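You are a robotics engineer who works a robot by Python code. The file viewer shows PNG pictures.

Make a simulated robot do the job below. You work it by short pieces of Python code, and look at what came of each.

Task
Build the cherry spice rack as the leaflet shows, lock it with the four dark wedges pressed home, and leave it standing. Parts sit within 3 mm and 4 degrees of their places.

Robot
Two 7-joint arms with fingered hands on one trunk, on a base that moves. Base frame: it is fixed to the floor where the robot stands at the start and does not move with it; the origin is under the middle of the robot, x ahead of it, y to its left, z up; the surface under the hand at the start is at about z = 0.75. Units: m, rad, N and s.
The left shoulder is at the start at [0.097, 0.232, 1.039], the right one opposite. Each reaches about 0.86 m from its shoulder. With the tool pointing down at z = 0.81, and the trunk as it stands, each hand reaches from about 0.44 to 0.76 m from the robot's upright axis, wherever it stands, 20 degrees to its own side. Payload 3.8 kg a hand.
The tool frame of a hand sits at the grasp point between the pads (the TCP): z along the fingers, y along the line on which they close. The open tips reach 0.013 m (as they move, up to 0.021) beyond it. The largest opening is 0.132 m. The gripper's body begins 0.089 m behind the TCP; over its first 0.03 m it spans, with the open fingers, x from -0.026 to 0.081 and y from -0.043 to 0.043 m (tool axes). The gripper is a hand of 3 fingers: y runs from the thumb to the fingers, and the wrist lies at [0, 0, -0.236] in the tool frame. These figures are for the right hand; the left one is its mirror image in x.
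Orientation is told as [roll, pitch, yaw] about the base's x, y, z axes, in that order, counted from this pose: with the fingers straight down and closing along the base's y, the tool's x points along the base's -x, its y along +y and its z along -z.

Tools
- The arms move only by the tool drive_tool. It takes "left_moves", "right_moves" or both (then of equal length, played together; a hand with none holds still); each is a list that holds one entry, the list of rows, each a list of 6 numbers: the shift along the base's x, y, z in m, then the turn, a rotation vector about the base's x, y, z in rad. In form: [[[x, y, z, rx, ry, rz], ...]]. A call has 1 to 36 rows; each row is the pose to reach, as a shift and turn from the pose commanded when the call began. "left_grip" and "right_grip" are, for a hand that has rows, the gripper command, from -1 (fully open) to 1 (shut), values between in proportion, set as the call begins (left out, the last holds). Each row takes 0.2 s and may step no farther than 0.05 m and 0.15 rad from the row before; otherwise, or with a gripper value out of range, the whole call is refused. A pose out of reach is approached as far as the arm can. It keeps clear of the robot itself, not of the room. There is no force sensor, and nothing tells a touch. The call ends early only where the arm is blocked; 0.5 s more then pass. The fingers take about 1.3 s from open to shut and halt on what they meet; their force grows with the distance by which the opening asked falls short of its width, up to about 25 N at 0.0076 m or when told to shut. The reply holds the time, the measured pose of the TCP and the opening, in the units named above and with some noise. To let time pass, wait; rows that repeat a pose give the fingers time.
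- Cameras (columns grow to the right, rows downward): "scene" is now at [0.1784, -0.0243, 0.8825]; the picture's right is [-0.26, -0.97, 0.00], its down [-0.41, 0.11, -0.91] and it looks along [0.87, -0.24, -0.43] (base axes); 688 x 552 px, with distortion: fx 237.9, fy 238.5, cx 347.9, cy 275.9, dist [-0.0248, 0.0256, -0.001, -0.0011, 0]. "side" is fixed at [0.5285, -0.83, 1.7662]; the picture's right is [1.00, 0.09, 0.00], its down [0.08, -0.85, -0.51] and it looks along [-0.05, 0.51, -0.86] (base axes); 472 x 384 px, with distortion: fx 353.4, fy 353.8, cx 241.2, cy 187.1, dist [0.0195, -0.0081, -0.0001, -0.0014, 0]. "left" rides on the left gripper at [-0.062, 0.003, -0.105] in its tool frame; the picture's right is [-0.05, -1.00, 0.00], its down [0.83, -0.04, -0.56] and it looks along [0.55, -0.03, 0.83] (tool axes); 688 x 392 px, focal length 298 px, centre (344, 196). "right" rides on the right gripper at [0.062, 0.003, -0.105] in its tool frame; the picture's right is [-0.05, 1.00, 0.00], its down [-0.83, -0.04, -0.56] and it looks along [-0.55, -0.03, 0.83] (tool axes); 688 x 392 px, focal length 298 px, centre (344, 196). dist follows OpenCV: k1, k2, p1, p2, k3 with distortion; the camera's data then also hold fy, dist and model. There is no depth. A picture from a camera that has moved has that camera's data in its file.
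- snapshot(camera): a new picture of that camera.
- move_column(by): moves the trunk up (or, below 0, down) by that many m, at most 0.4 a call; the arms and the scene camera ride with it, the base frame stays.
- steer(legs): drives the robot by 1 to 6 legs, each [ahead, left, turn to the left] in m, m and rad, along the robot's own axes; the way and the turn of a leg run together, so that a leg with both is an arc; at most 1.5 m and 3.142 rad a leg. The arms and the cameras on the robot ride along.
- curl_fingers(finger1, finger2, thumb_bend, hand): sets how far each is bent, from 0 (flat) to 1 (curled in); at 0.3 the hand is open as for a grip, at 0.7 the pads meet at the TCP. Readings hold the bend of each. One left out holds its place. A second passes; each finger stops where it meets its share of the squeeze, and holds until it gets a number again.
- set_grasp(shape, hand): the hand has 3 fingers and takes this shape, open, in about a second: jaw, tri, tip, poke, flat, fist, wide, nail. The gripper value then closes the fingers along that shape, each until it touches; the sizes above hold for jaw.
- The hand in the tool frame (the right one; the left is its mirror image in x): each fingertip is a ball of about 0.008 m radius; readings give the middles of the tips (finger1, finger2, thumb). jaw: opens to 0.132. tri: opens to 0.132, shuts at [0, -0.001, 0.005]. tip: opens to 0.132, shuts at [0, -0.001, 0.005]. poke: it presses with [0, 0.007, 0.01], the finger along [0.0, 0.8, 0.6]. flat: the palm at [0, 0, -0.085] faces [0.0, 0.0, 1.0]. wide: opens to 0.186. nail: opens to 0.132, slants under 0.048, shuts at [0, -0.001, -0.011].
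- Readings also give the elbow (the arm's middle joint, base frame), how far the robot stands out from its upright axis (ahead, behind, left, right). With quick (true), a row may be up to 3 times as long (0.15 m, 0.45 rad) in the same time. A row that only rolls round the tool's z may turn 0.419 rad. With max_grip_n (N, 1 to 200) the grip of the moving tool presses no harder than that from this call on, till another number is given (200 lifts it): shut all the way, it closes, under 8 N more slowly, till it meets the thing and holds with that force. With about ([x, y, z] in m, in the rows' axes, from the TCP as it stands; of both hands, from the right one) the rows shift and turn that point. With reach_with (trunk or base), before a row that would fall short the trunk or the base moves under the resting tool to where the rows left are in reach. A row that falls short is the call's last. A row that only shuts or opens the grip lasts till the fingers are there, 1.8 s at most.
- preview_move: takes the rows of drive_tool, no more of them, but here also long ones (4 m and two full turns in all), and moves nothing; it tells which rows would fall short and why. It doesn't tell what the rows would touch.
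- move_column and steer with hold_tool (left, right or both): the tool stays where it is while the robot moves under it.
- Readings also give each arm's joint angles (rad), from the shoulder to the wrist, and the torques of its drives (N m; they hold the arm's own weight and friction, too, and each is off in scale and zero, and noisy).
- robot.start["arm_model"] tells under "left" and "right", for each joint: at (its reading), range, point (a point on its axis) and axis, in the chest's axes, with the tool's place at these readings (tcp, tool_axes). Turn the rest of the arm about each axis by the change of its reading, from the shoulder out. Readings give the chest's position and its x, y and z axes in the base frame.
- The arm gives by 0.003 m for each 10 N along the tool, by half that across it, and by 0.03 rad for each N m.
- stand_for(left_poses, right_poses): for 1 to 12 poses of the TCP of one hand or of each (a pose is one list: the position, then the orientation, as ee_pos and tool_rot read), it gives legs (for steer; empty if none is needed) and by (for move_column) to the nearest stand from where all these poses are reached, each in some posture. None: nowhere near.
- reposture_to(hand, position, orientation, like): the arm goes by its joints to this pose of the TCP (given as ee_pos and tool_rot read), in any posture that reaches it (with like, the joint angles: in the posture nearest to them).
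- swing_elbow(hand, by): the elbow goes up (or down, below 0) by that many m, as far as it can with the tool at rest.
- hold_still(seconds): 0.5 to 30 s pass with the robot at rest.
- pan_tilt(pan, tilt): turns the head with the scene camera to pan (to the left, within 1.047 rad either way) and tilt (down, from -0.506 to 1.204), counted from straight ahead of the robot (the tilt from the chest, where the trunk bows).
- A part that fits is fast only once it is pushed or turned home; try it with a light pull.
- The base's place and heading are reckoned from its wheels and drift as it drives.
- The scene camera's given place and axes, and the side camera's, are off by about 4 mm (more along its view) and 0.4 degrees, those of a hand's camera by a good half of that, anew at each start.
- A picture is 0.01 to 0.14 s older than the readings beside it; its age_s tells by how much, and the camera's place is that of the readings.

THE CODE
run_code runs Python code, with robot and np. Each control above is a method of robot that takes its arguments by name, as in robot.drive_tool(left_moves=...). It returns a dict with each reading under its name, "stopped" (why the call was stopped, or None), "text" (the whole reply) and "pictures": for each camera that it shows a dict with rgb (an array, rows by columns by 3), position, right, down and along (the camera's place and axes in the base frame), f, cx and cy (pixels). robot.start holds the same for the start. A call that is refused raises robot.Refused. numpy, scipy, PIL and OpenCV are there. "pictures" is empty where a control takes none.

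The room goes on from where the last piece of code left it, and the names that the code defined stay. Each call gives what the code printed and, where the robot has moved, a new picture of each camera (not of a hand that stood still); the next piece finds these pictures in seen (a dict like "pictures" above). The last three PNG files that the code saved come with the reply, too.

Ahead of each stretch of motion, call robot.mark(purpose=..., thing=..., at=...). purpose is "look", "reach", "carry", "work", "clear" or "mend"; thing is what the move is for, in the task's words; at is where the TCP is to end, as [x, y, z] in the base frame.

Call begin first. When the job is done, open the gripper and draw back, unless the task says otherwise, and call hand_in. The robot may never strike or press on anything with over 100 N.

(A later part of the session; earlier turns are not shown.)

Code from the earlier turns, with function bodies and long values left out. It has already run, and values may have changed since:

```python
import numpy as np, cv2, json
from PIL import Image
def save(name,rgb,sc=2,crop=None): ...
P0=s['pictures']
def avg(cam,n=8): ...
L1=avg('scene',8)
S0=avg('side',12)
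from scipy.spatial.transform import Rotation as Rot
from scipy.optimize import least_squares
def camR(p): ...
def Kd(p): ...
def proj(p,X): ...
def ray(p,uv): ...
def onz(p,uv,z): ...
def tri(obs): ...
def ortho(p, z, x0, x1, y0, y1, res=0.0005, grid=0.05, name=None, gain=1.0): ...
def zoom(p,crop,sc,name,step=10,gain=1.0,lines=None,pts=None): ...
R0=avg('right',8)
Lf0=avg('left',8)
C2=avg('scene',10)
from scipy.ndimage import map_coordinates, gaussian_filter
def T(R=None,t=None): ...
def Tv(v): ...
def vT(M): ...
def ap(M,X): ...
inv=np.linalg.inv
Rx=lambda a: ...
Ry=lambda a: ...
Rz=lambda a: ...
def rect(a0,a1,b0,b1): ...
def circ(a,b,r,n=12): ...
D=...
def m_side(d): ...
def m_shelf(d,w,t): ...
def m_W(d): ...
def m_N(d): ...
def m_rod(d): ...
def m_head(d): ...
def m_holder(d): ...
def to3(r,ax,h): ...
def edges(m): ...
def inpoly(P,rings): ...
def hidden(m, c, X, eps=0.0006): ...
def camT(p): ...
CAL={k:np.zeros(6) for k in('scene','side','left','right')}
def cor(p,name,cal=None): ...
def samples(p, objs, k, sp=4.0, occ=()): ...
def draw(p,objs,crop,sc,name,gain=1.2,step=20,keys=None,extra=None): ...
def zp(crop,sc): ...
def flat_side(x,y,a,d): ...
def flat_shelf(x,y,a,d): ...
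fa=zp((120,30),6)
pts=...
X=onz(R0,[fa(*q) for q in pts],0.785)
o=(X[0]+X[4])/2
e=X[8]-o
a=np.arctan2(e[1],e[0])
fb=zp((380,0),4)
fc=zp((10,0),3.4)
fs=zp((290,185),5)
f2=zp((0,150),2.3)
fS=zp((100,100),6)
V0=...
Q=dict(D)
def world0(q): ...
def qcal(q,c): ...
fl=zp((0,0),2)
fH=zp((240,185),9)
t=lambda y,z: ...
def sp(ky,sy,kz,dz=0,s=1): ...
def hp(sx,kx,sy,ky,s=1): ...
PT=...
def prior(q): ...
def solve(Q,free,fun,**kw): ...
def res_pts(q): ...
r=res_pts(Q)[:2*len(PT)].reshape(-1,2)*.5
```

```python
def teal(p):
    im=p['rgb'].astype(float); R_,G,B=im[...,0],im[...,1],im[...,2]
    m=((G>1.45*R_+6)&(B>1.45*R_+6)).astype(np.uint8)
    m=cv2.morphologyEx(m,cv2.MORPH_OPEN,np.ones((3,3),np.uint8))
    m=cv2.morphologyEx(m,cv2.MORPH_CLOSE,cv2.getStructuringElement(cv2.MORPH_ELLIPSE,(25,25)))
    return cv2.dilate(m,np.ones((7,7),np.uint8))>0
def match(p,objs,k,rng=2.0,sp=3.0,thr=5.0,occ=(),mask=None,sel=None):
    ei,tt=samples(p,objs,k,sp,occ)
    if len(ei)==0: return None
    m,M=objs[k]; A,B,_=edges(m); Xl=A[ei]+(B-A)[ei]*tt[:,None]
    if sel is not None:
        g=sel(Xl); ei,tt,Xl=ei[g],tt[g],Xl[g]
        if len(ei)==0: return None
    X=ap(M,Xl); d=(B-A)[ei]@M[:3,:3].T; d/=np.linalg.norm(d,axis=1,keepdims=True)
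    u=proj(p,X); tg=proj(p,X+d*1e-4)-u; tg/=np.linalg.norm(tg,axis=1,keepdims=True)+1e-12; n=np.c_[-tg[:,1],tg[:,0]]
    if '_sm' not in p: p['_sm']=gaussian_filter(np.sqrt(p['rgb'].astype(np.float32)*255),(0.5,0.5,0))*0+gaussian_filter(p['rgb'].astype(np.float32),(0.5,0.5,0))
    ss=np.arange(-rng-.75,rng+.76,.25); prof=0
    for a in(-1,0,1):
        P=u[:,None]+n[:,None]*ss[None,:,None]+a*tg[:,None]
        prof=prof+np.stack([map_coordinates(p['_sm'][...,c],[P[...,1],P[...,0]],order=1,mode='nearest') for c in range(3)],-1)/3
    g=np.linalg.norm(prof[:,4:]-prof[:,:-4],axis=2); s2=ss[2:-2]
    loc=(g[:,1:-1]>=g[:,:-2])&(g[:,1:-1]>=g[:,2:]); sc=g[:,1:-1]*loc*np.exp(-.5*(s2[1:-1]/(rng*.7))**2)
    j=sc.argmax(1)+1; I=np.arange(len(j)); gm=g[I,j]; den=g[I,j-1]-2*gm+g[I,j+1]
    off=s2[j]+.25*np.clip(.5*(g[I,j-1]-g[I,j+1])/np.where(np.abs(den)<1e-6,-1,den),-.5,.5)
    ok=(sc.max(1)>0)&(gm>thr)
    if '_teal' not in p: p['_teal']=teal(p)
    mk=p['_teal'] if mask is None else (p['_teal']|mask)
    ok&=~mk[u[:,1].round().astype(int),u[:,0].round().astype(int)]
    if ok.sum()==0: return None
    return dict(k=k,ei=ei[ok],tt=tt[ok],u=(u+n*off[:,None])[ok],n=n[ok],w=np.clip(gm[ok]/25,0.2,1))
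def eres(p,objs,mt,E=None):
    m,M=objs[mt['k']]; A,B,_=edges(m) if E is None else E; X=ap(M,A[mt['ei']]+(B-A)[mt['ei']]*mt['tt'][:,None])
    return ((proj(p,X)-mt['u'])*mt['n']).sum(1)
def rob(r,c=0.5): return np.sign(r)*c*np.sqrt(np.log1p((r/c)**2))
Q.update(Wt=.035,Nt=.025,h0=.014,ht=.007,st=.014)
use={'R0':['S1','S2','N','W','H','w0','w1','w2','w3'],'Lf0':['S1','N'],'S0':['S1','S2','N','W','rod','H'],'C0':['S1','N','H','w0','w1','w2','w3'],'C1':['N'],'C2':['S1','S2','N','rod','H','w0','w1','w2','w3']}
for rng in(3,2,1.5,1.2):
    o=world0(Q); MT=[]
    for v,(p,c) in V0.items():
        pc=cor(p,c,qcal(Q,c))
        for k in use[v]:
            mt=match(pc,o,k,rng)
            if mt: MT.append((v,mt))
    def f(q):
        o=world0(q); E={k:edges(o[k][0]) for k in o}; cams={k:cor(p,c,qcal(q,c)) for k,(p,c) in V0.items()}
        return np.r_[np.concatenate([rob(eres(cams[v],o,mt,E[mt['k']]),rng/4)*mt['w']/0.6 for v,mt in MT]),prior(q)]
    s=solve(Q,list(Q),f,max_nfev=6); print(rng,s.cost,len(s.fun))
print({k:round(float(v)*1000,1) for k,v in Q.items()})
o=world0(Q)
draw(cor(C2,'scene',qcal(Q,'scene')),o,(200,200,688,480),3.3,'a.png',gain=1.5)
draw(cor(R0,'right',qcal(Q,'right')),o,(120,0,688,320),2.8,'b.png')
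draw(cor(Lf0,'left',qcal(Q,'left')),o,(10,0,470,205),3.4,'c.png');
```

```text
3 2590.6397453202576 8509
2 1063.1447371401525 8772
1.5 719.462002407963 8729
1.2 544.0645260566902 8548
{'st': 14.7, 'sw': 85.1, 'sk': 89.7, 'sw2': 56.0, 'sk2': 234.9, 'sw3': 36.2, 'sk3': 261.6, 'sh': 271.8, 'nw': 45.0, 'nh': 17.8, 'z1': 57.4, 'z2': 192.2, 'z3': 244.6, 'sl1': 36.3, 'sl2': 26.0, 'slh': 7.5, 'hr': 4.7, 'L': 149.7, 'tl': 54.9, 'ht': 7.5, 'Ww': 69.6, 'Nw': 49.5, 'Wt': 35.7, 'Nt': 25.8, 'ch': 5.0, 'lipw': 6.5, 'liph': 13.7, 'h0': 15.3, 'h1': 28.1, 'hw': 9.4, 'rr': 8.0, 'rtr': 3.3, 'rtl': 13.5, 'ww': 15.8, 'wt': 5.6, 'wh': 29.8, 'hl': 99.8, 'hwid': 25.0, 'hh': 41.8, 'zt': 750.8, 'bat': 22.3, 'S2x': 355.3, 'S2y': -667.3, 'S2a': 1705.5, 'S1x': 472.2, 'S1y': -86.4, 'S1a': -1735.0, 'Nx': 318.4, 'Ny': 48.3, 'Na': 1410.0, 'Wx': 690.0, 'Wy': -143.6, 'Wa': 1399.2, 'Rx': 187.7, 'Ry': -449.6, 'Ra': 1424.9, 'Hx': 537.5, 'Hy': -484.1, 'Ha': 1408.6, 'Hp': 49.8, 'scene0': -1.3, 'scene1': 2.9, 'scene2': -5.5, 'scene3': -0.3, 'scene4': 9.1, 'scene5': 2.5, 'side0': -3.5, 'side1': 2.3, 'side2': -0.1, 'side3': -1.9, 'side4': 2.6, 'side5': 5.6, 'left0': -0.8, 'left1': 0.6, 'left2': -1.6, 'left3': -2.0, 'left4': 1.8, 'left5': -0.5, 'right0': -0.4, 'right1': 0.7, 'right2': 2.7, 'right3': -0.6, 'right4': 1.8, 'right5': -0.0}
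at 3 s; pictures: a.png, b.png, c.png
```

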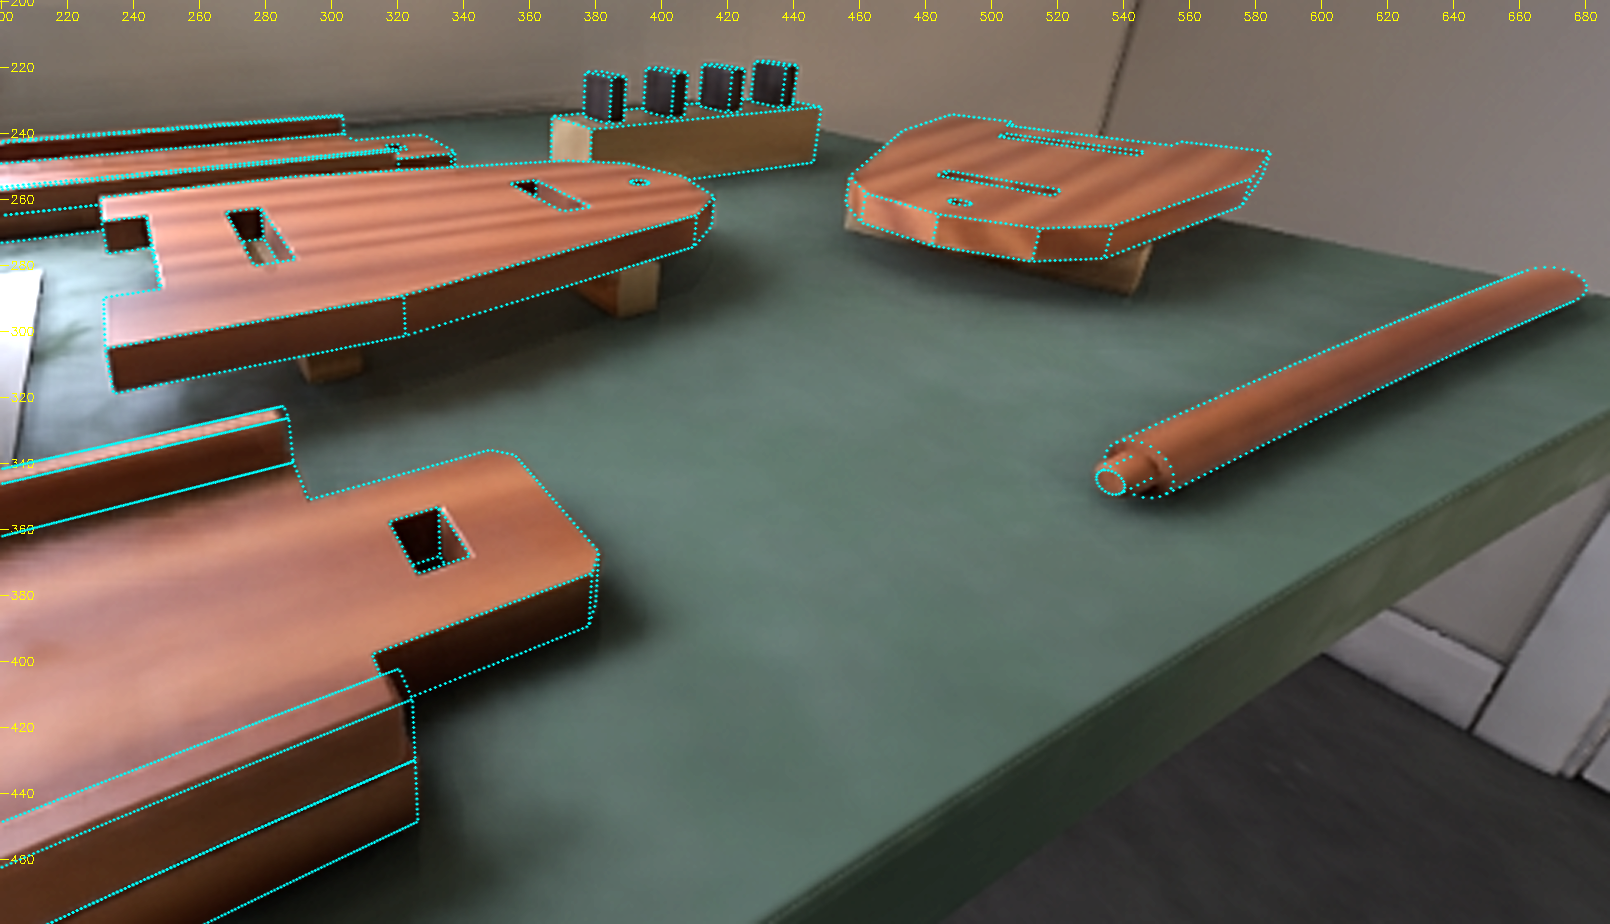

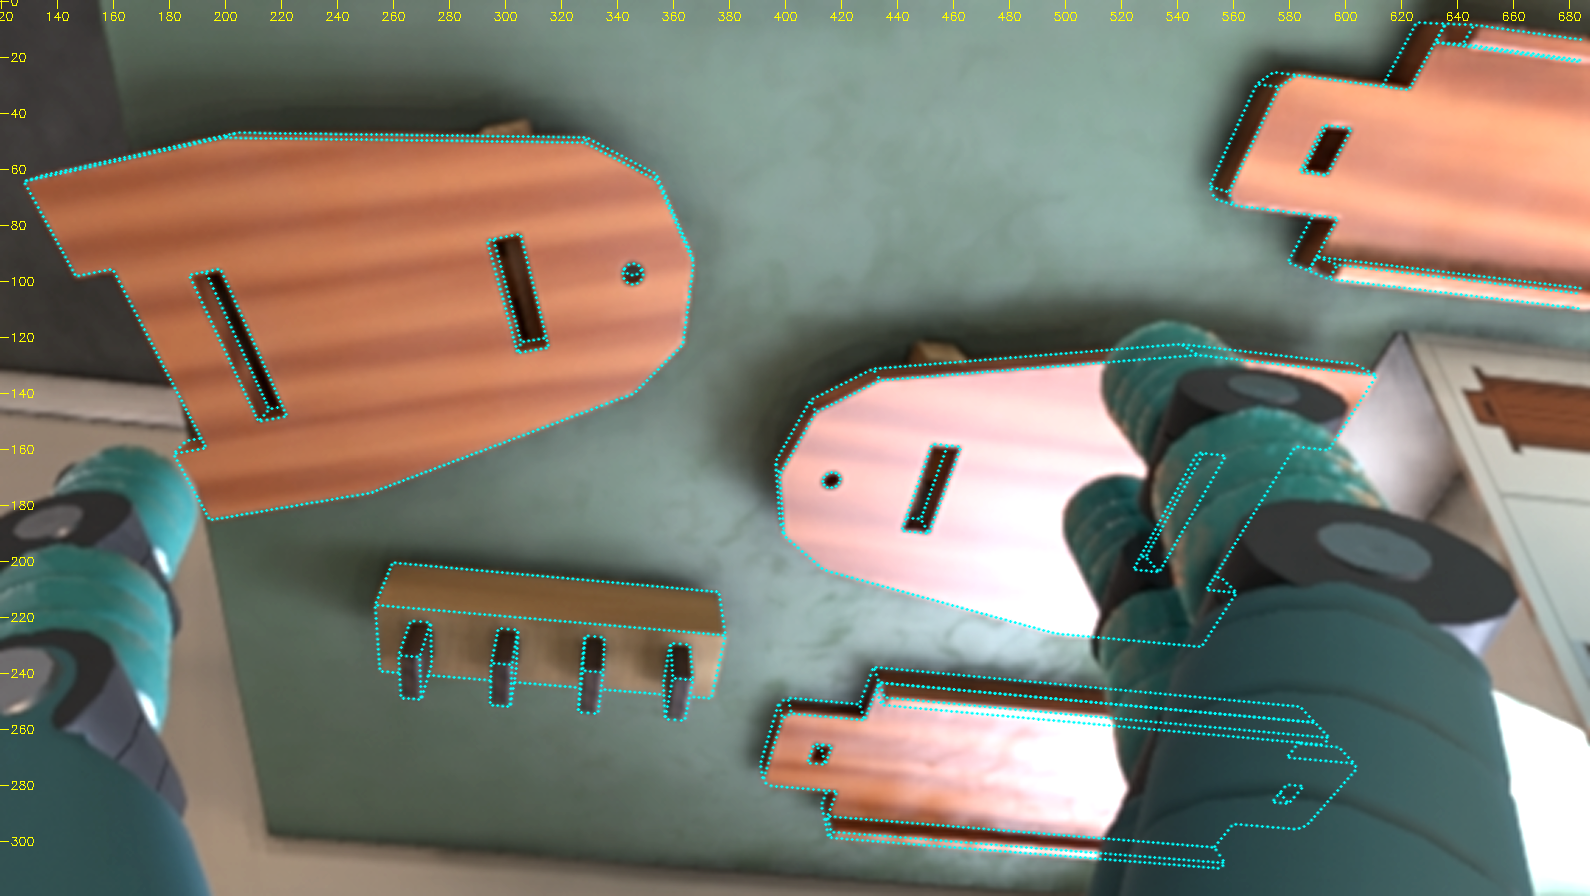

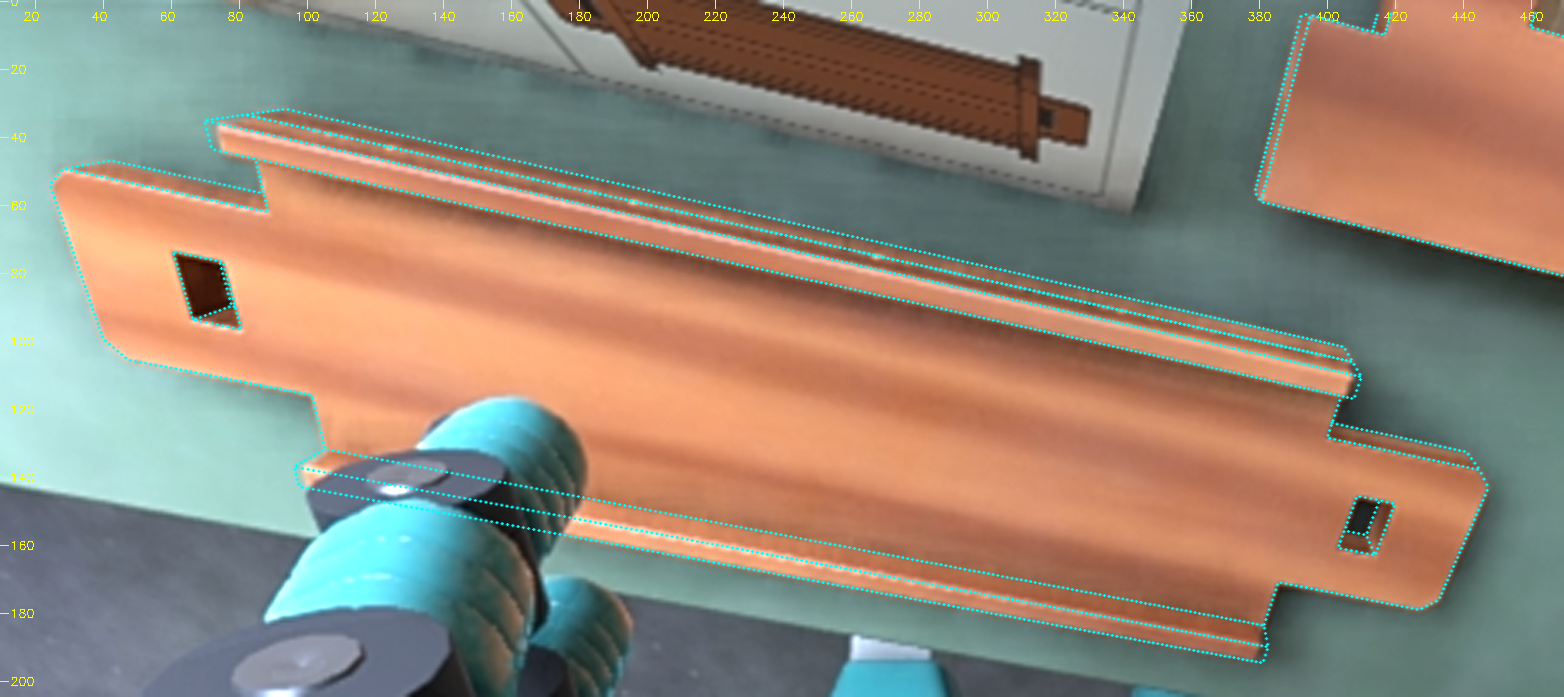

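```python
for c in CAL: CAL[c]=qcal(Q,c)
cS0=cor(S0,'side');cC0=cor(P0['scene'],'scene');cC1=cor(L1,'scene');cC2=cor(C2,'scene');cR0=cor(R0,'right');cL0=cor(Lf0,'left')
ZT=Q['zt']
fS4=zp((90,0),4)
print('leaflet top right',tri([(cC0,(299.5,28)),(cC2,(159,55)),(cC1,fl(1047,297)),(cS0,fS4(695,392))]))
print('leaflet top left',tri([(cC1,fl(540,372)),(cS0,fS4(803,35))]))
print('leaflet base',onz(cS0,[fS(729,247),fS(1035,305),fS4(812,282)],ZT),onz(cL0,[fc(1133,210)],ZT),onz(cC1,[fl(420,668)],ZT))
tb=onz(cS0,[fS4(58,1198),fS4(968,1448),fS4(530,180),fS4(1066,265)],ZT); print('table',tb, np.arctan2(*(tb[2]-tb[0])[1::-1]))
W0=world0(Q)
for nm,p,uv,k in [('b1',cC0,[fs(502,512),fs(580,511)],'S1'),('b2',cC0,[fs(1004,486),fs(1081,484)],'S1'),('b2',cC2,[f2(890,336),f2(917,331)],'S1'),('b1',cC2,[f2(675,382),f2(711,377)],'S1'),('b4',cC2,[f2(1250,320),f2(1049,272)],'S2'),('b4',cR0,[fa(1132,75),fa(1035,95)],'S2')]:
    X=onz(p,uv,ZT); print(nm,ap(inv(W0[k][1]),X))
print(ap(inv(W0['S1'][1]),onz(cS0,[fS(897,615),fS(890,640)],ZT+.022)))
def rpy2R(r): return Rot.from_euler('xyz',r).as_matrix()@np.diag([-1.,1,-1])
def R2rpy(R): return Rot.from_matrix(R@np.diag([-1.,1,-1])).as_euler('xyz')
def pose6(M): return list(map(float,np.r_[M[:3,3],R2rpy(M[:3,:3])]))
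def tool(z,y,pos):
    z=np.array(z,float);z/=np.linalg.norm(z);y=np.array(y,float);y-=z*(y@z);y/=np.linalg.norm(y); return T(np.c_[np.cross(y,z),y,z],pos)
aW=Q['Wa']-np.pi/2
gW=tool([0,0,-1],[np.cos(aW),np.sin(aW),0],[Q['Wx'],Q['Wy'],ZT+.018])
print(pose6(gW))
for kw in (dict(left_poses=[pose6(gW)]),dict(right_poses=[pose6(gW)])):
    try: print(robot.stand_for(**kw)['text'])
    except Exception as e: print('E',e)
zoom(cC1,(380,0,688,220),4,'a.png',gain=1.8);zoom(cC2,(160,0,340,130),6,'b.png',gain=1.8);
```

```text
leaflet top right (array([ 0.5239, -0.067 ,  1.0126]), [array([1.7, 2.7]), array([1., 3.]), array([3.3, 0.8]), array([-0. , -2.6])])
leaflet top left (array([0.596 , 0.3533, 1.0167]), [array([-0., -0.]), array([0., 0.])])
leaflet base [[ 0.3831 -0.0411  0.7508]
 [ 0.5691 -0.0687  0.7508]
 [ 0.637   0.3516  0.7508]] [[ 0.3783 -0.0412  0.7508]] [[0.451  0.3797 0.7508]]
table [[ 0.1219 -0.6257  0.7508]
 [ 0.7496 -0.73    0.7508]
 [ 0.3272  0.4866  0.7508]
 [ 0.9013  0.3992  0.7508]] 1.3882423583715227
b1 [[-0.0296  0.0641  0.0618]
 [-0.0296  0.0656  0.0804]]
b2 [[-0.0296  0.0643  0.19  ]
 [-0.0296  0.0654  0.21  ]]
b2 [[-0.0296  0.0639  0.1907]
 [-0.0296  0.065   0.2099]]
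b1 [[-0.0296  0.0636  0.0605]
 [-0.0296  0.0664  0.0785]]
b4 [[-0.0296 -0.0663  0.205 ]
 [-0.0296  0.0668  0.2026]]
b4 [[-0.0296 -0.0652  0.2096]
 [-0.0296 -0.0653  0.1888]]
[[-0.0076 -0.065   0.2015]
 [-0.0076 -0.065   0.2169]]
[0.6900358349667184, -0.1435654143720188, 0.7687786949619394, 0.0, 0.0, -1.7424045898527734]
legs: [[0.075, -0.15, 0.0], [0.0, 0.0, -0.262]]
by: 0.0
legs: [[0.15, 0.075, 0.0]]
by: 0.0
at 3 s; pictures: scene, side, a.png, b.png
```

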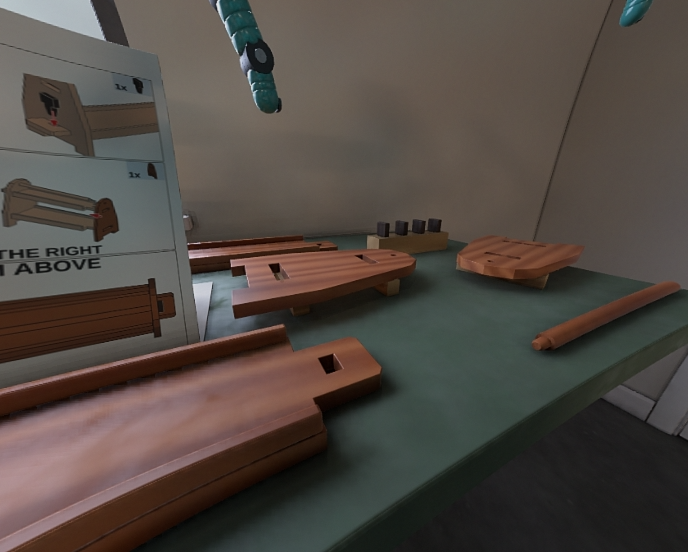

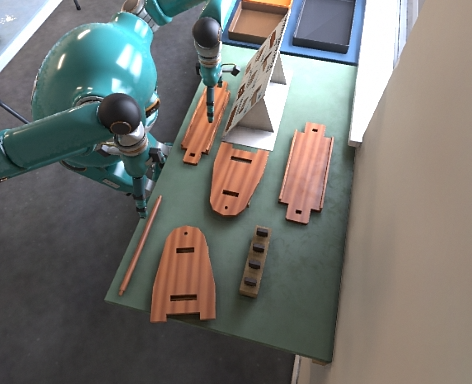

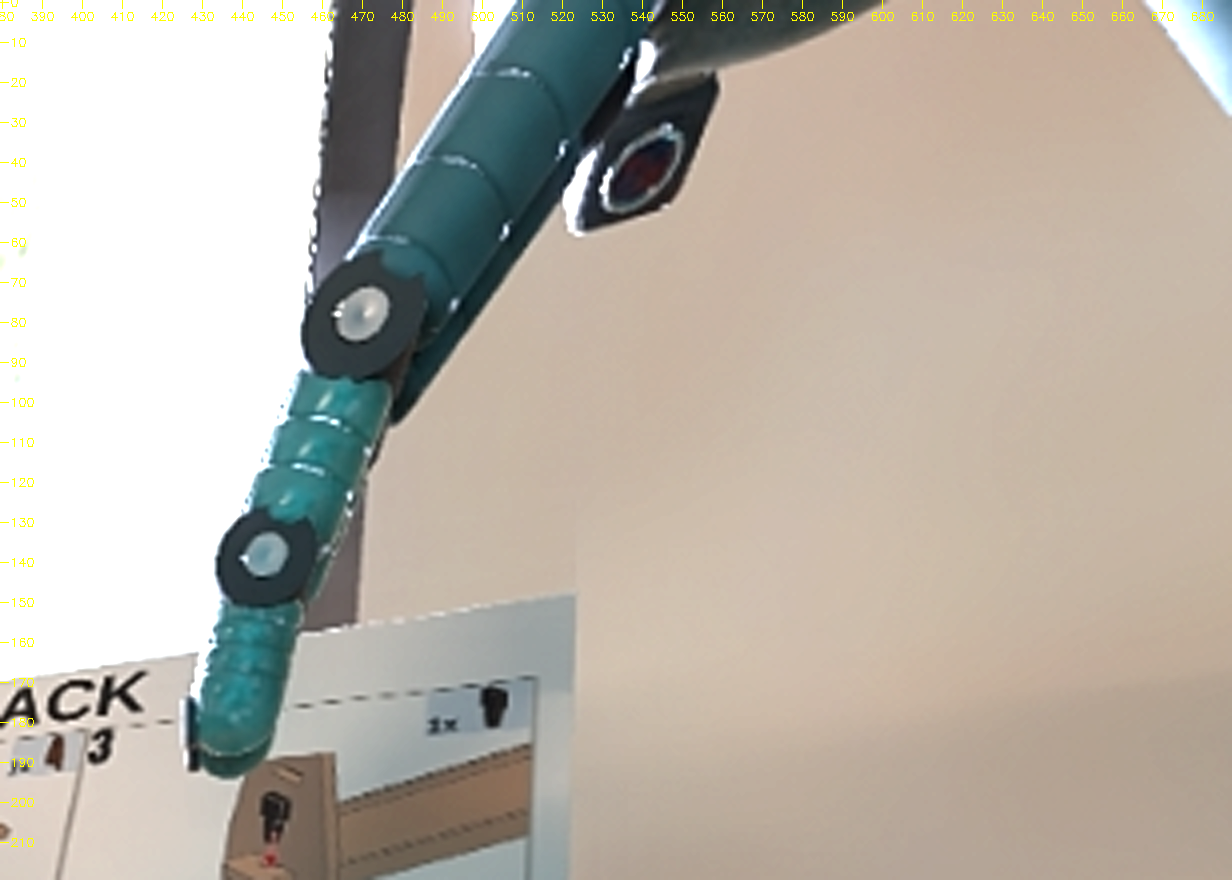

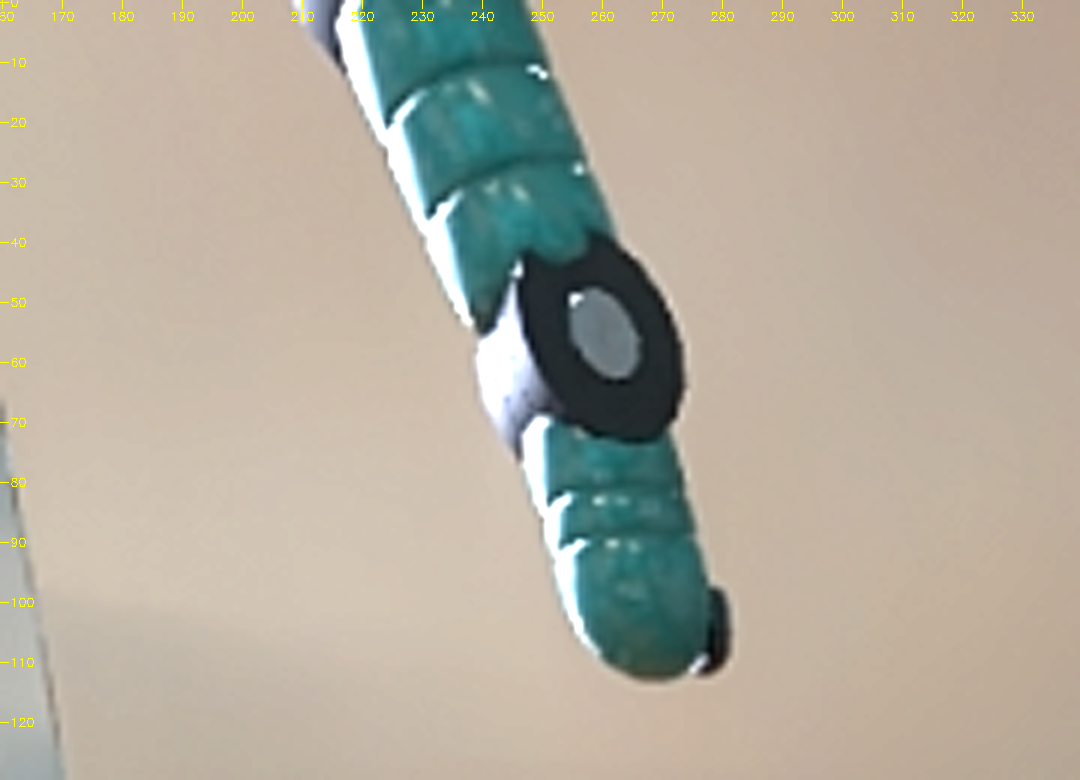

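```python
def toolT(r,h): return T(rpy2R(r[h+'_tool_rot']),r[h+'_ee_pos'])
TL0=toolT(robot.start,'left')
fa1=zp((380,0),4); fb1=zp((160,0),6)
def on_toolx(p,uv,M,x):
    o=ap(inv(M),p['position']); v=ray(p,uv)@M[:3,:3]; t=(x-o[0])/v[:,0]; return o+v*t[:,None]
print(on_toolx(cC1,[fa1(362,315),fa1(265,553)],TL0,0.023),on_toolx(cC1,[fa1(238,715),fa1(520,70),fa1(555,0)],TL0,0.012))
print(on_toolx(cC2,[fb1(605,333)],TL0,0.009),on_toolx(cC2,[fb1(650,625),fb1(440,0)],TL0,0.0))
AM=robot.start['arm_model']
def chestT(r): return T(np.array(r['chest axes']).T,r['chest position'])
print(chestT(robot.start)@np.r_[AM['left']['tcp'],1], robot.start['left_ee_pos'])
def fk(h,q):
    a=AM[h]; M=np.eye(4); P=[];Ax=[]
    for i in range(7):
        p=np.array(a['point'][i]);w=np.array(a['axis'][i]);w=w/np.linalg.norm(w); P.append(ap(M,p));Ax.append(M[:3,:3]@w)
        R=cv2.Rodrigues(w*(q[i]-a['at'][i]))[0]; M=M@T(R,p-R@p)
    u,_,vt=np.linalg.svd(np.array(a['tool_axes']).T)
    return M@T(u@vt,a['tcp']),np.array(P),np.array(Ax)
def ik(h,Mc,q0,it=60,center=0.0):
    rg=np.array(AM[h]['range']); lo=rg[:,0]+.03;hi=rg[:,1]-.03; q=np.clip(np.array(q0,float),lo,hi); mid=(lo+hi)/2; hw=(hi-lo)/2
    for i in range(it):
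        M,P,Ax=fk(h,q); e=np.r_[Mc[:3,3]-M[:3,3],0.2*cv2.Rodrigues(Mc[:3,:3]@M[:3,:3].T)[0].ravel()]
        J=np.r_[np.cross(Ax,M[:3,3]-P).T,0.2*Ax.T]; n=np.linalg.norm(e)
        if n<2e-4 and (center==0 or i>it//2): break
        if n>0.1: e=e*0.1/n
        free=np.ones(7)
        for k in range(3):
            Jf=J*free; Jp=Jf.T@np.linalg.inv(Jf@Jf.T+1e-4*np.eye(6)); dq=Jp@e
            if center and i<it-10: dq=dq-center*free*((np.eye(7)-Jp@Jf)@(((q-mid)/hw)**5))
            b=((q+dq<lo)|(q+dq>hi))&(free>0)&((q<=lo+1e-6)|(q>=hi-1e-6))
            if not b.any(): break
            free[b]=0
        q=np.clip(q+dq,lo,hi)
    M,P,Ax=fk(h,q)
    return q,np.linalg.norm(Mc[:3,3]-M[:3,3]),np.linalg.norm(cv2.Rodrigues(Mc[:3,:3]@M[:3,:3].T)[0]),P
CH0=chestT(robot.start)
for h in('left','right'):
    print(h,ap(CH0,np.array(AM[h]['point'])))
pv=robot.preview_move(right_moves=[[[0.413,0.28,-0.25,0,0,1.40]]]); print(pv['text'])
pv=robot.preview_move(right_moves=[[[0.413,0.28,-0.29,0,0,-1.74]]]); print(pv['text'])
```

```text
[[ 0.023   0.059  -0.0467]
 [ 0.023   0.0704 -0.0155]] [[ 0.012   0.0731  0.0065]
 [ 0.012   0.0405 -0.0787]
 [ 0.012   0.0376 -0.0854]]
[[ 0.009  -0.0715 -0.0172]] [[ 0.     -0.0762  0.0067]
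 [ 0.     -0.0614 -0.0431]]
[ 0.3676 -0.0421  0.9558  1.    ] [0.3689, -0.0433, 0.9563]
left [[ 0.0664  0.1753  1.0145]
 [ 0.0948  0.2334  1.0385]
 [ 0.181   0.249   1.0796]
 [ 0.3856  0.2563  1.1792]
 [ 0.3976  0.1582  1.1922]
 [ 0.3675 -0.042   1.1922]
 [ 0.3675 -0.042   1.1372]]
right [[ 0.0664 -0.1725  1.0145]
 [ 0.0935 -0.2357  1.0202]
 [ 0.0575 -0.3099  1.0708]
 [-0.0012 -0.4846  1.2042]
 [ 0.088  -0.4791  1.2485]
 [ 0.2757 -0.4225  1.2985]
 [ 0.2757 -0.4225  1.2435]]
every row is in reach
right fingertips at the last pose, as now bent (base frame): [[0.616, -0.143, 0.807], [0.62, -0.12, 0.807], [0.765, -0.157, 0.808]]
right hand would fall short: row 1 (row 1: joint 2, 7 at its end (1 is at the shoulder); short by 0.277 m and 0.855 rad; another posture of the arm reaches the last pose; with reach_with the robot looks for a place from which the rows are in reach)
right fingertips at the last pose, as now bent (base frame): [[0.766, -0.145, 0.767], [0.762, -0.168, 0.767], [0.617, -0.132, 0.768]]
at 3 s; pictures: scene, side
```

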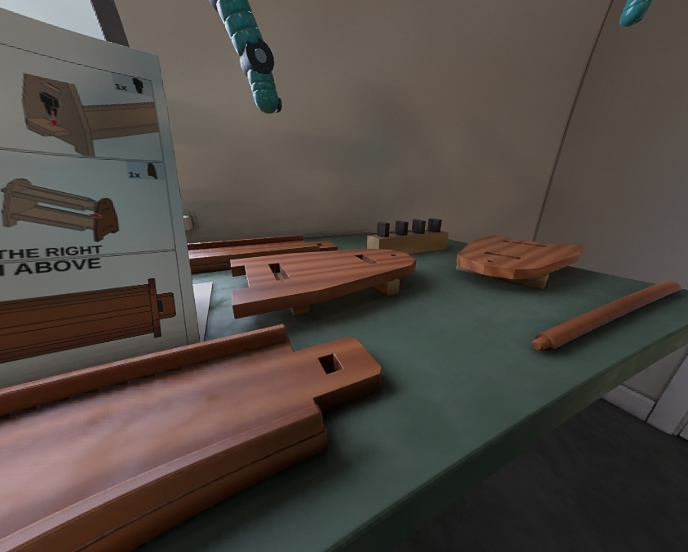

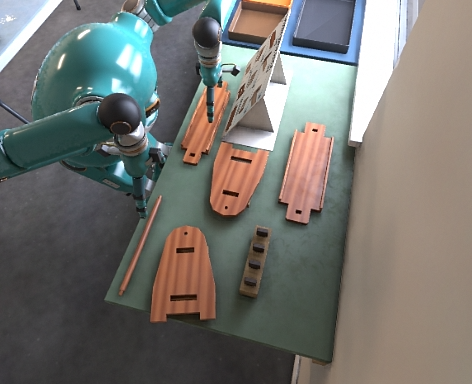

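```python
def ring(c,r,z,n=40): t=np.linspace(0,2*np.pi,n); return np.c_[c[0]+r*np.cos(t),c[1]+r*np.sin(t),np.full(n,z)]
sq=np.array([[.28,.28,.1],[.28,-.28,.1],[-.28,-.28,.1],[-.28,.28,.1],[.28,.28,.1]])
zoom(cS0,(20,60,200,240),7,'a.png',gain=2.0,lines=[(sq,(255,255,0)),([[0,0,0],[0,0,1]],(255,0,255))])
zoom(cS0,(80,270,380,384),5,'b.png',gain=2.5)
zoom(cL0,(150,150,688,392),2.8,'c.png',gain=1.5,lines=[(sq,(255,255,0))]);
```

```text
at 3 s; pictures: a.png, b.png, c.png
```

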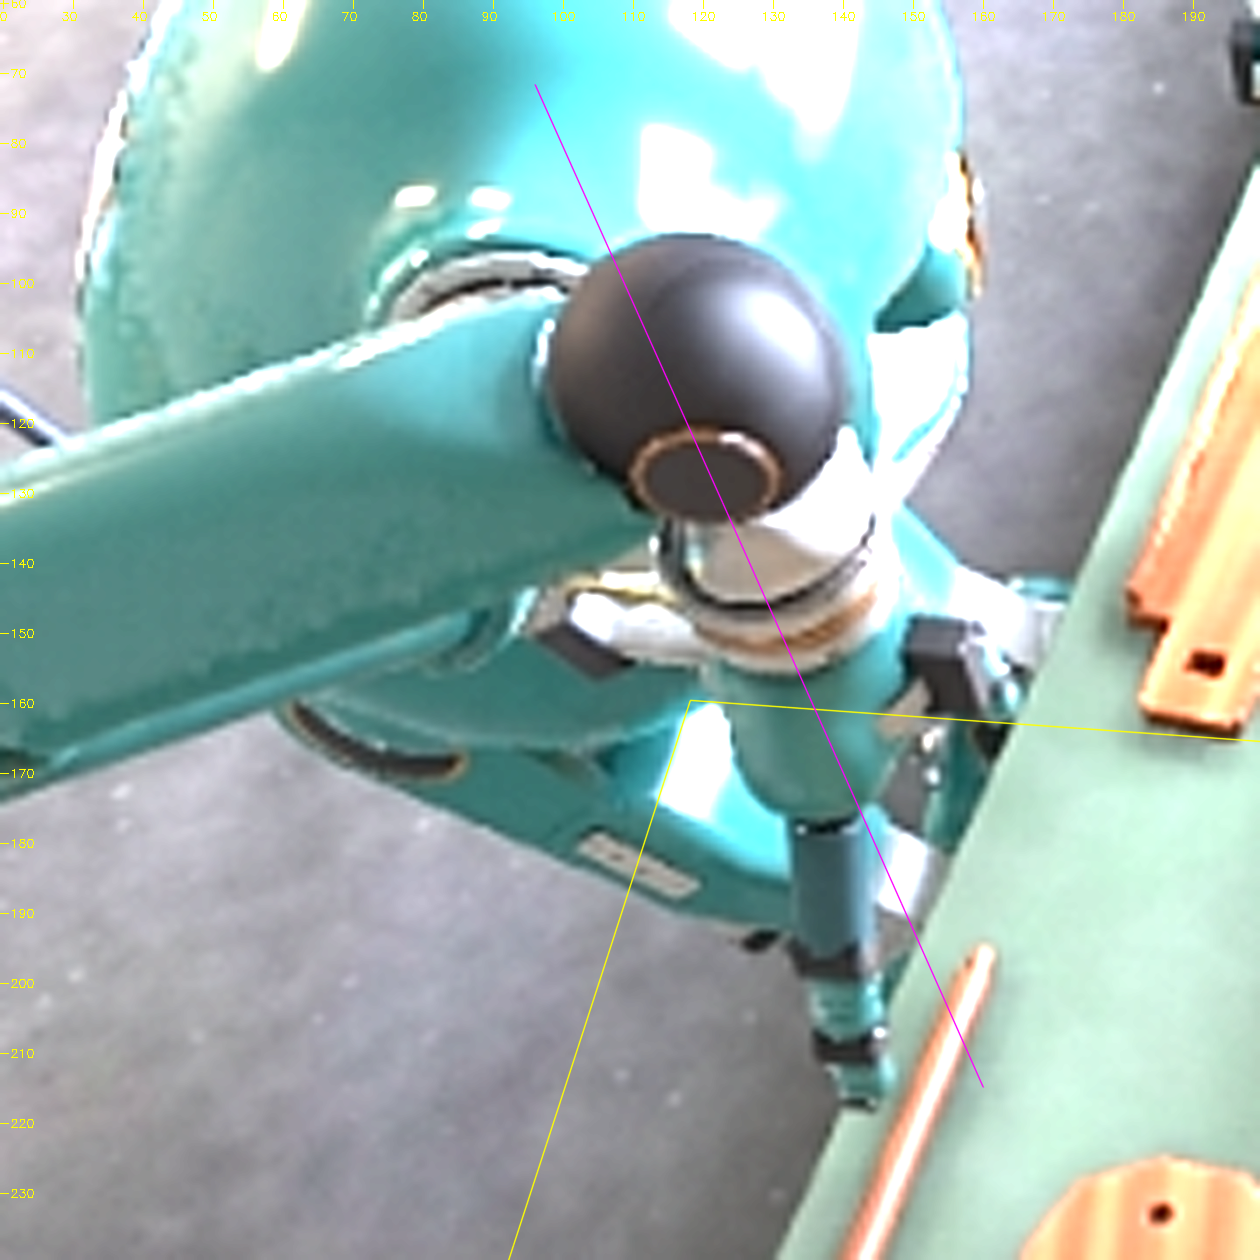

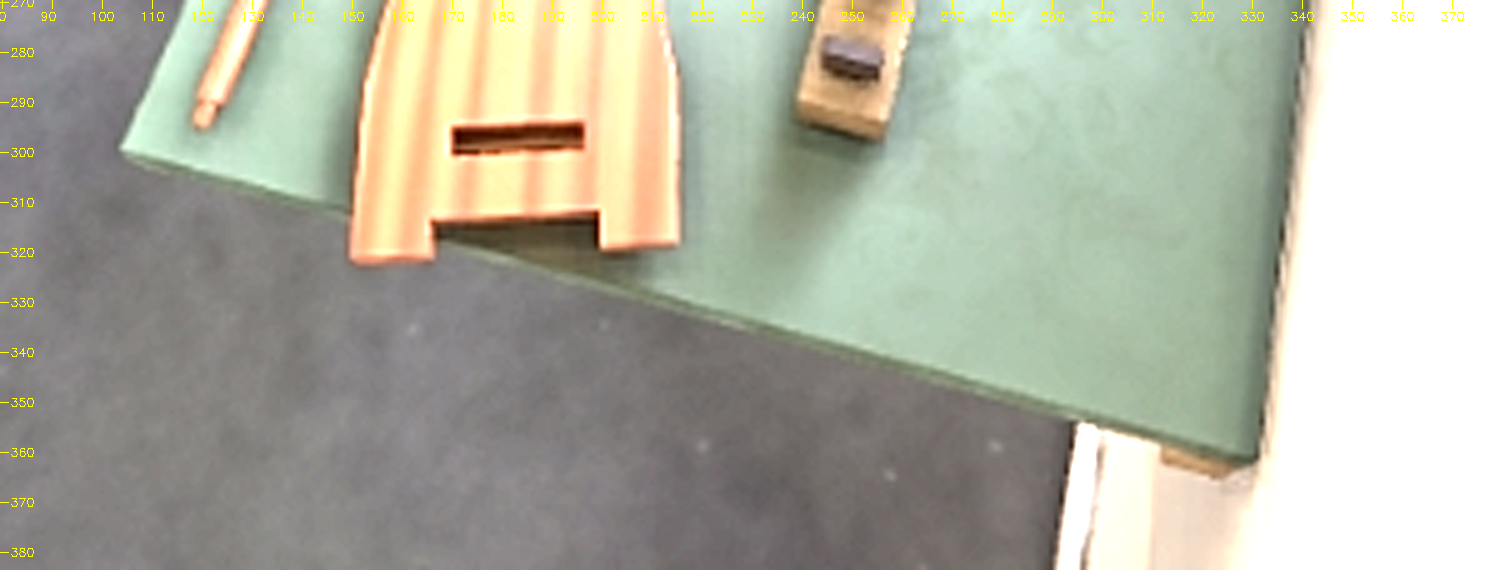

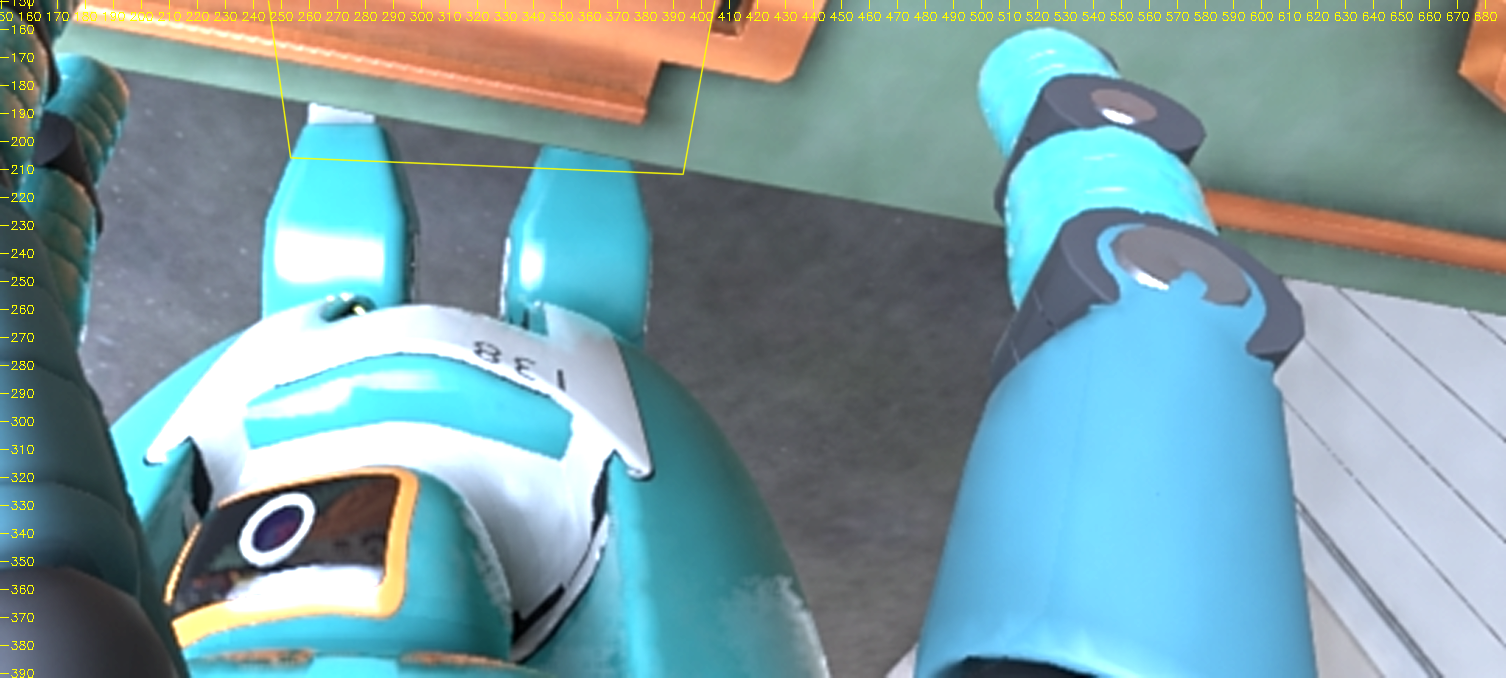

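```python
psi=-0.163; eu=np.array([np.cos(psi),np.sin(psi),0]); ev=np.array([-np.sin(psi),np.cos(psi),0]); Z=np.array([0,0,1.])
uvz=lambda u,v,z:u*eu+v*ev+z*Z
a=Q['S2a']; e=np.array([np.cos(a),np.sin(a),0]); n=np.array([np.sin(a),-np.cos(a),0])
Apos=uvz(0.422,-0.497,ZT)
def dirs(a): return np.array([np.cos(a),np.sin(a),0]),np.array([np.sin(a),-np.cos(a),0])
def pit(d,p): return np.cos(p)*np.array(d)-np.sin(p)*Z
eN,nN=dirs(Q['Na']); eR,nR=dirs(Q['Ra']); eH,nH=dirs(Q['Ha']); e1,n1=dirs(Q['S1a']+np.pi); eW,nW=dirs(Q['Wa'])
wp=lambda i:W0['w%d'%i][1][:3,3]+0.02*Z
KP={'right':{'S2':tool(-Z,n,ap(W0['S2'][1],[0,0,.14])),'A':tool(e,n,Apos+.14*Z),'Aback':tool(e,n,Apos+.14*Z-.08*e),
  'w3':tool(pit(eH,.15),nH,wp(3)),'w2':tool(pit(eH,.15),nH,wp(2)),'wl':tool(pit(e,.15),n,Apos-.02*e+.085*Z),'wu':tool(pit(e,.15),n,Apos-.02*e+.27*Z),
  'Ntop':tool(-Z,n,Apos+.22*e+.2*Z),'rodtop':tool(-Z,n,Apos+.24*e+.25*Z),'rod':tool(-Z,nR,W0['rod'][1][:3,3])},
 'left':{'Win':tool(-Z,n,Apos+.1575*e+.067*Z),'Wpre':tool(-Z,n,Apos+.23*e+.067*Z),'N':tool(-Z,nN,W0['N'][1][:3,3]+.01*Z),'Nin':tool(-Z,n,Apos+.1575*e+.2*Z),
  'rod':tool(-Z,nR,W0['rod'][1][:3,3]),'rodin':tool(-Z,n,Apos+.1575*e+.25*Z),'S1':tool(-Z,n1,ap(W0['S1'][1],[0,0,.14])),'B':tool(-e,n,Apos+.315*e+.14*Z),'Bpre':tool(-e,n,Apos+.39*e+.14*Z),
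  'wl':tool(pit(-e,.15),n,Apos+.335*e+.085*Z),'wu':tool(pit(-e,.15),n,Apos+.335*e+.27*Z),'w0':tool(pit(-eH,.2),nH,wp(0)),'w1':tool(pit(-eH,.2),nH,wp(1)),'W':tool(-Z,nW,W0['W'][1][:3,3]+.01*Z)}}
def baseT(b): return T(Rz(b[2]),[b[0],b[1],0])
rs=np.random.RandomState(0)
def best_ik(h,Mw,b,CH=None,tries=4):
    C=baseT(b)@(CH0 if CH is None else CH); Mc=inv(C)@Mw; rg=np.array(AM[h]['range']); out=None
    for t_ in range(tries):
        q0=np.array([1.8,1.2,-1.1,1.6,-0.9,1.3,0.5]) if t_==0 else rs.uniform(rg[:,0],rg[:,1])*0.5+0.5*np.array([1.8,1.2,-1.1,1.6,-0.9,1.3,0.5])
        q,ep,er,P=ik(h,Mc,q0,it=50,center=0.15); mg=min((q-rg[:,0]).min(),(rg[:,1]-q).min()) if ep<1e-3 and er<5e-3 else -ep-0.2*er
        if out is None or mg>out[0]: out=(mg,q,ap(C,P))
        if mg>0.2: break
    return out
for b in [(-0.12,-0.46,0.135),(-0.08,-0.40,0.0),(-0.06,-0.40,-0.2),(-0.16,-0.42,0.0)]:
    print(b,'u',np.array([b[0],b[1],0])@eu)
    for h in KP: print('  ',h,{k:round(float(best_ik(h,M,b)[0]),2) for k,M in KP[h].items()})
```

```text
(-0.12, -0.46, 0.135) u -0.0437609695727811
   right {'S2': 0.42, 'A': 0.35, 'Aback': 0.35, 'w3': 0.47, 'w2': 0.48, 'wl': 0.27, 'wu': 0.48, 'Ntop': 0.37, 'rodtop': 0.29, 'rod': 0.16}
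   left {'Win': 0.53, 'Wpre': 0.49, 'N': 0.58, 'Nin': 0.36, 'rod': 0.34, 'rodin': 0.29, 'S1': 0.33, 'B': 0.35, 'Bpre': 0.34, 'wl': 0.27, 'wu': 0.47, 'w0': -0.05, 'w1': -0.05, 'W': -0.14}
(-0.08, -0.4, 0.0) u -0.014027924120077806
   right {'S2': 0.32, 'A': 0.5, 'Aback': 0.47, 'w3': 0.43, 'w2': 0.35, 'wl': 0.24, 'wu': 0.45, 'Ntop': 0.38, 'rodtop': 0.31, 'rod': 0.03}
   left {'Win': 0.5, 'Wpre': 0.31, 'N': 0.46, 'Nin': 0.38, 'rod': 0.31, 'rodin': 0.31, 'S1': 0.54, 'B': 0.21, 'Bpre': 0.38, 'wl': 0.3, 'wu': 0.21, 'w0': 0.23, 'w1': 0.23, 'W': -0.08}
(-0.06, -0.4, -0.2) u 0.00570697361898765
   right {'S2': 0.44, 'A': 0.45, 'Aback': 0.41, 'w3': 0.27, 'w2': 0.48, 'wl': 0.44, 'wu': 0.48, 'Ntop': 0.37, 'rodtop': 0.33, 'rod': 0.12}
   left {'Win': 0.25, 'Wpre': 0.07, 'N': 0.38, 'Nin': 0.37, 'rod': 0.13, 'rodin': 0.29, 'S1': 0.46, 'B': 0.15, 'Bpre': 0.3, 'wl': 0.21, 'wu': 0.09, 'w0': 0.38, 'w1': 0.58, 'W': 0.54}
(-0.16, -0.42, 0.0) u -0.08972193173453043
   right {'S2': 0.54, 'A': 0.43, 'Aback': 0.39, 'w3': 0.37, 'w2': 0.28, 'wl': 0.27, 'wu': 0.5, 'Ntop': 0.35, 'rodtop': 0.27, 'rod': 0.28}
   left {'Win': 0.52, 'Wpre': 0.51, 'N': 0.39, 'Nin': 0.35, 'rod': 0.44, 'rodin': 0.28, 'S1': 0.5, 'B': 0.48, 'Bpre': 0.48, 'wl': 0.29, 'wu': 0.51, 'w0': -0.09, 'w1': -0.17, 'W': -0.12}
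at 3 s; pictures: none, as the robot has not moved
```

```python
LF=np.array([[0.3783,-0.0412,ZT],[0.524,-0.067,1.016],[0.596,0.3533,1.017],[0.451,0.3797,ZT]])
lp=np.array([LF[0]+(LF[1]-LF[0])*s_+(LF[3]-LF[0])*t_ for s_ in np.linspace(0,1,25) for t_ in np.linspace(0,1,22)]+[np.array([.569,-.0687,ZT])*(1-s_)+np.array([.49,-.04,.93])*s_ for s_ in np.linspace(0,1,10)])
def segd(a,b,Pn):
    t=np.clip((Pn-a)@(b-a)/((b-a)@(b-a)),0,1); return np.linalg.norm(Pn-a-t[:,None]*(b-a),axis=1).min()
def sols(h,Mw,b,N=25):
    C=baseT(b)@CH0; Mc=inv(C)@Mw; rg=np.array(AM[h]['range']); out=[]
    for t_ in range(N):
        q,ep,er,P=ik(h,Mc,rs.uniform(rg[:,0],rg[:,1]),it=60)
        if ep<1e-3 and er<5e-3: out.append((q,ap(C,P)))
    return out
for b in [(-0.037,-0.50,-0.35),(-0.05,-0.55,-0.45),(-0.045,-0.46,-0.3)]:
    print(b,'u',np.array([b[0],b[1],0])@eu)
    so=sols('left',tool(-Z,-nW,W0['W'][1][:3,3]+.015*Z),b,40)
    so=[s_ for s_ in so if s_[0][2]<0.5 and s_[0][5]>0]
    for q,P in sorted(so,key=lambda s_:s_[1][3][2])[::2]: print('  ',q.round(2),P[3].round(3),round(segd(P[3],P[5],lp),3))
```

```text
(-0.037, -0.5, -0.35) u 0.04463002272795892
   [ 1.29  1.3  -0.36  0.91 -1.93  1.74 -0.01] [ 0.394 -0.124  0.971] 0.067
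   [ 1.35  1.37 -0.57  0.92 -1.77  1.66  0.01] [ 0.393 -0.118  0.989] 0.063
(-0.05, -0.55, -0.45) u 0.039916297552089385
   [ 1.18  1.47 -0.44  0.73 -1.74  1.63 -0.19] [ 0.393 -0.178  0.998] 0.096
   [ 2.    1.58 -2.1   0.74 -0.87  1.28 -0.28] [ 0.404 -0.199  1.076] 0.11
(-0.045, -0.46, -0.3) u 0.03024489694871435
   [ 1.56  1.27 -0.8   0.87 -1.74  1.63  0.08] [ 0.395 -0.099  0.996] 0.051
   [ 1.89  1.35 -1.56  0.89 -1.28  1.4   0.06] [ 0.397 -0.102  1.052] 0.056
   [ 1.96  1.35 -1.69  0.88 -1.21  1.36  0.05] [ 0.398 -0.106  1.061] 0.059
   [ 2.2   1.29 -2.23  0.88 -0.86  1.22 -0.04] [ 0.404 -0.128  1.094] 0.079
at 3 s; pictures: none, as the robot has not moved
```

```python
LAST=r
def leg_to(b0,b1):
    th=b1[2]-b0[2]; d=(Rz(-b0[2])@np.r_[np.array(b1[:2])-np.array(b0[:2]),0])
    v=Rz(-th/2)@d*((th/2)/np.sin(th/2) if abs(th)>1e-6 else 1); return [float(v[0]),float(v[1]),float(th)]
def show(r,hs=('left','right')):
    print('t',r['time_s'],'stopped',r['stopped'],'base',r['robot x, y, heading'],'chest',r['chest position'])
    for h in hs: print(' ',h,r[h+'_ee_pos'],r[h+'_tool_rot'],'w',r[h+'_grip_width'],'q',r[h+'_joint angles'],'elb',r[h+'_elbow'])
    tx=[l for l in r['text'].split('\n') if ':' not in l or l.split(':')[0] not in r]
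    if tx: print('  TEXT',tx)
b0=r['robot x, y, heading']; b1=(-0.062,-0.545,-0.45); lg=leg_to(b0,b1); print(lg)
# the way: least distance of the axis from the table's front edge
for t_ in np.linspace(0,1,7):
    th=lg[2]*t_; d=Rz(b0[2]+th/2)@np.array([lg[0],lg[1],0])*t_*(np.sinc(th/2/np.pi)); print(round(t_,2),d[:2],round(th,2),'u',round(d@eu,3))
```

```text
Traceback (most recent call last):
  File "code15", line 11, in <module>
    b0=r['robot x, y, heading']; b1=(-0.062,-0.545,-0.45); lg=leg_to(b0,b1); print(lg)
       ~^^^^^^^^^^^^^^^^^^^^^^^
IndexError: only integers, slices (`:`), ellipsis (`...`), numpy.newaxis (`None`) and integer or boolean arrays are valid indices
at 3 s; pictures: none, as the robot has not moved
```

```python
LAST=robot.start
b0=LAST['robot x, y, heading']; b1=(-0.062,-0.545,-0.45); lg=leg_to(b0,b1); print(lg)
for t_ in np.linspace(0,1,7):
    th=lg[2]*t_; d=Rz(b0[2]+th/2)@np.array([lg[0],lg[1],0])*t_*(np.sinc(th/2/np.pi)); print(round(t_,2),d[:2],round(th,2),'u',round(d@eu,3))
sn=robot.snapshot(camera='side'); print(sn.keys())
```

```text
[0.06264351441603437, -0.5493251597790942, -0.447]
0.0 [ 0. -0.] -0.0 u 0.0
0.17 [ 0.0067 -0.0919] -0.07 u 0.022
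0.33 [ 0.0066 -0.184 ] -0.15 u 0.036
0.5 [-0.0003 -0.2759] -0.22 u 0.044
0.67 [-0.0141 -0.367 ] -0.3 u 0.046
0.83 [-0.0346 -0.4568] -0.37 u 0.04
1.0 [-0.0618 -0.5448] -0.45 u 0.027
dict_keys(['stopped', 'text', 'taken', 'pictures'])
at 3 s; pictures: none, as the robot has not moved
```

```python
robot.mark(purpose="reach",thing="wide shelf",at=[0.69,-0.144,0.768])
LAST=robot.steer(legs=[lg]); show(LAST)
if not LAST['stopped']:
    LAST=robot.pan_tilt(pan=0.7,tilt=0.3)
```

```text
t 8.4 stopped None base [-0.0651, -0.5399, -0.467] chest [-0.0195, -0.5649, 1.025]
  left [0.2455, -0.7459, 0.9566] [0.001, 0.0, -0.466] w 0.1319 q [2.505, 0.709, -1.325, 1.868, -1.112, 1.569, 0.15] elb [0.3972, -0.4894, 1.1778]
  right [-0.0077, -1.0458, 1.0617] [-0.001, 0.002, -0.466] w 0.1319 q [1.538, 2.499, -0.565, 2.016, -0.768, 1.82, 1.862] elb [-0.282, -0.9766, 1.2059]
at 10 s; pictures: scene, right, left, side
```

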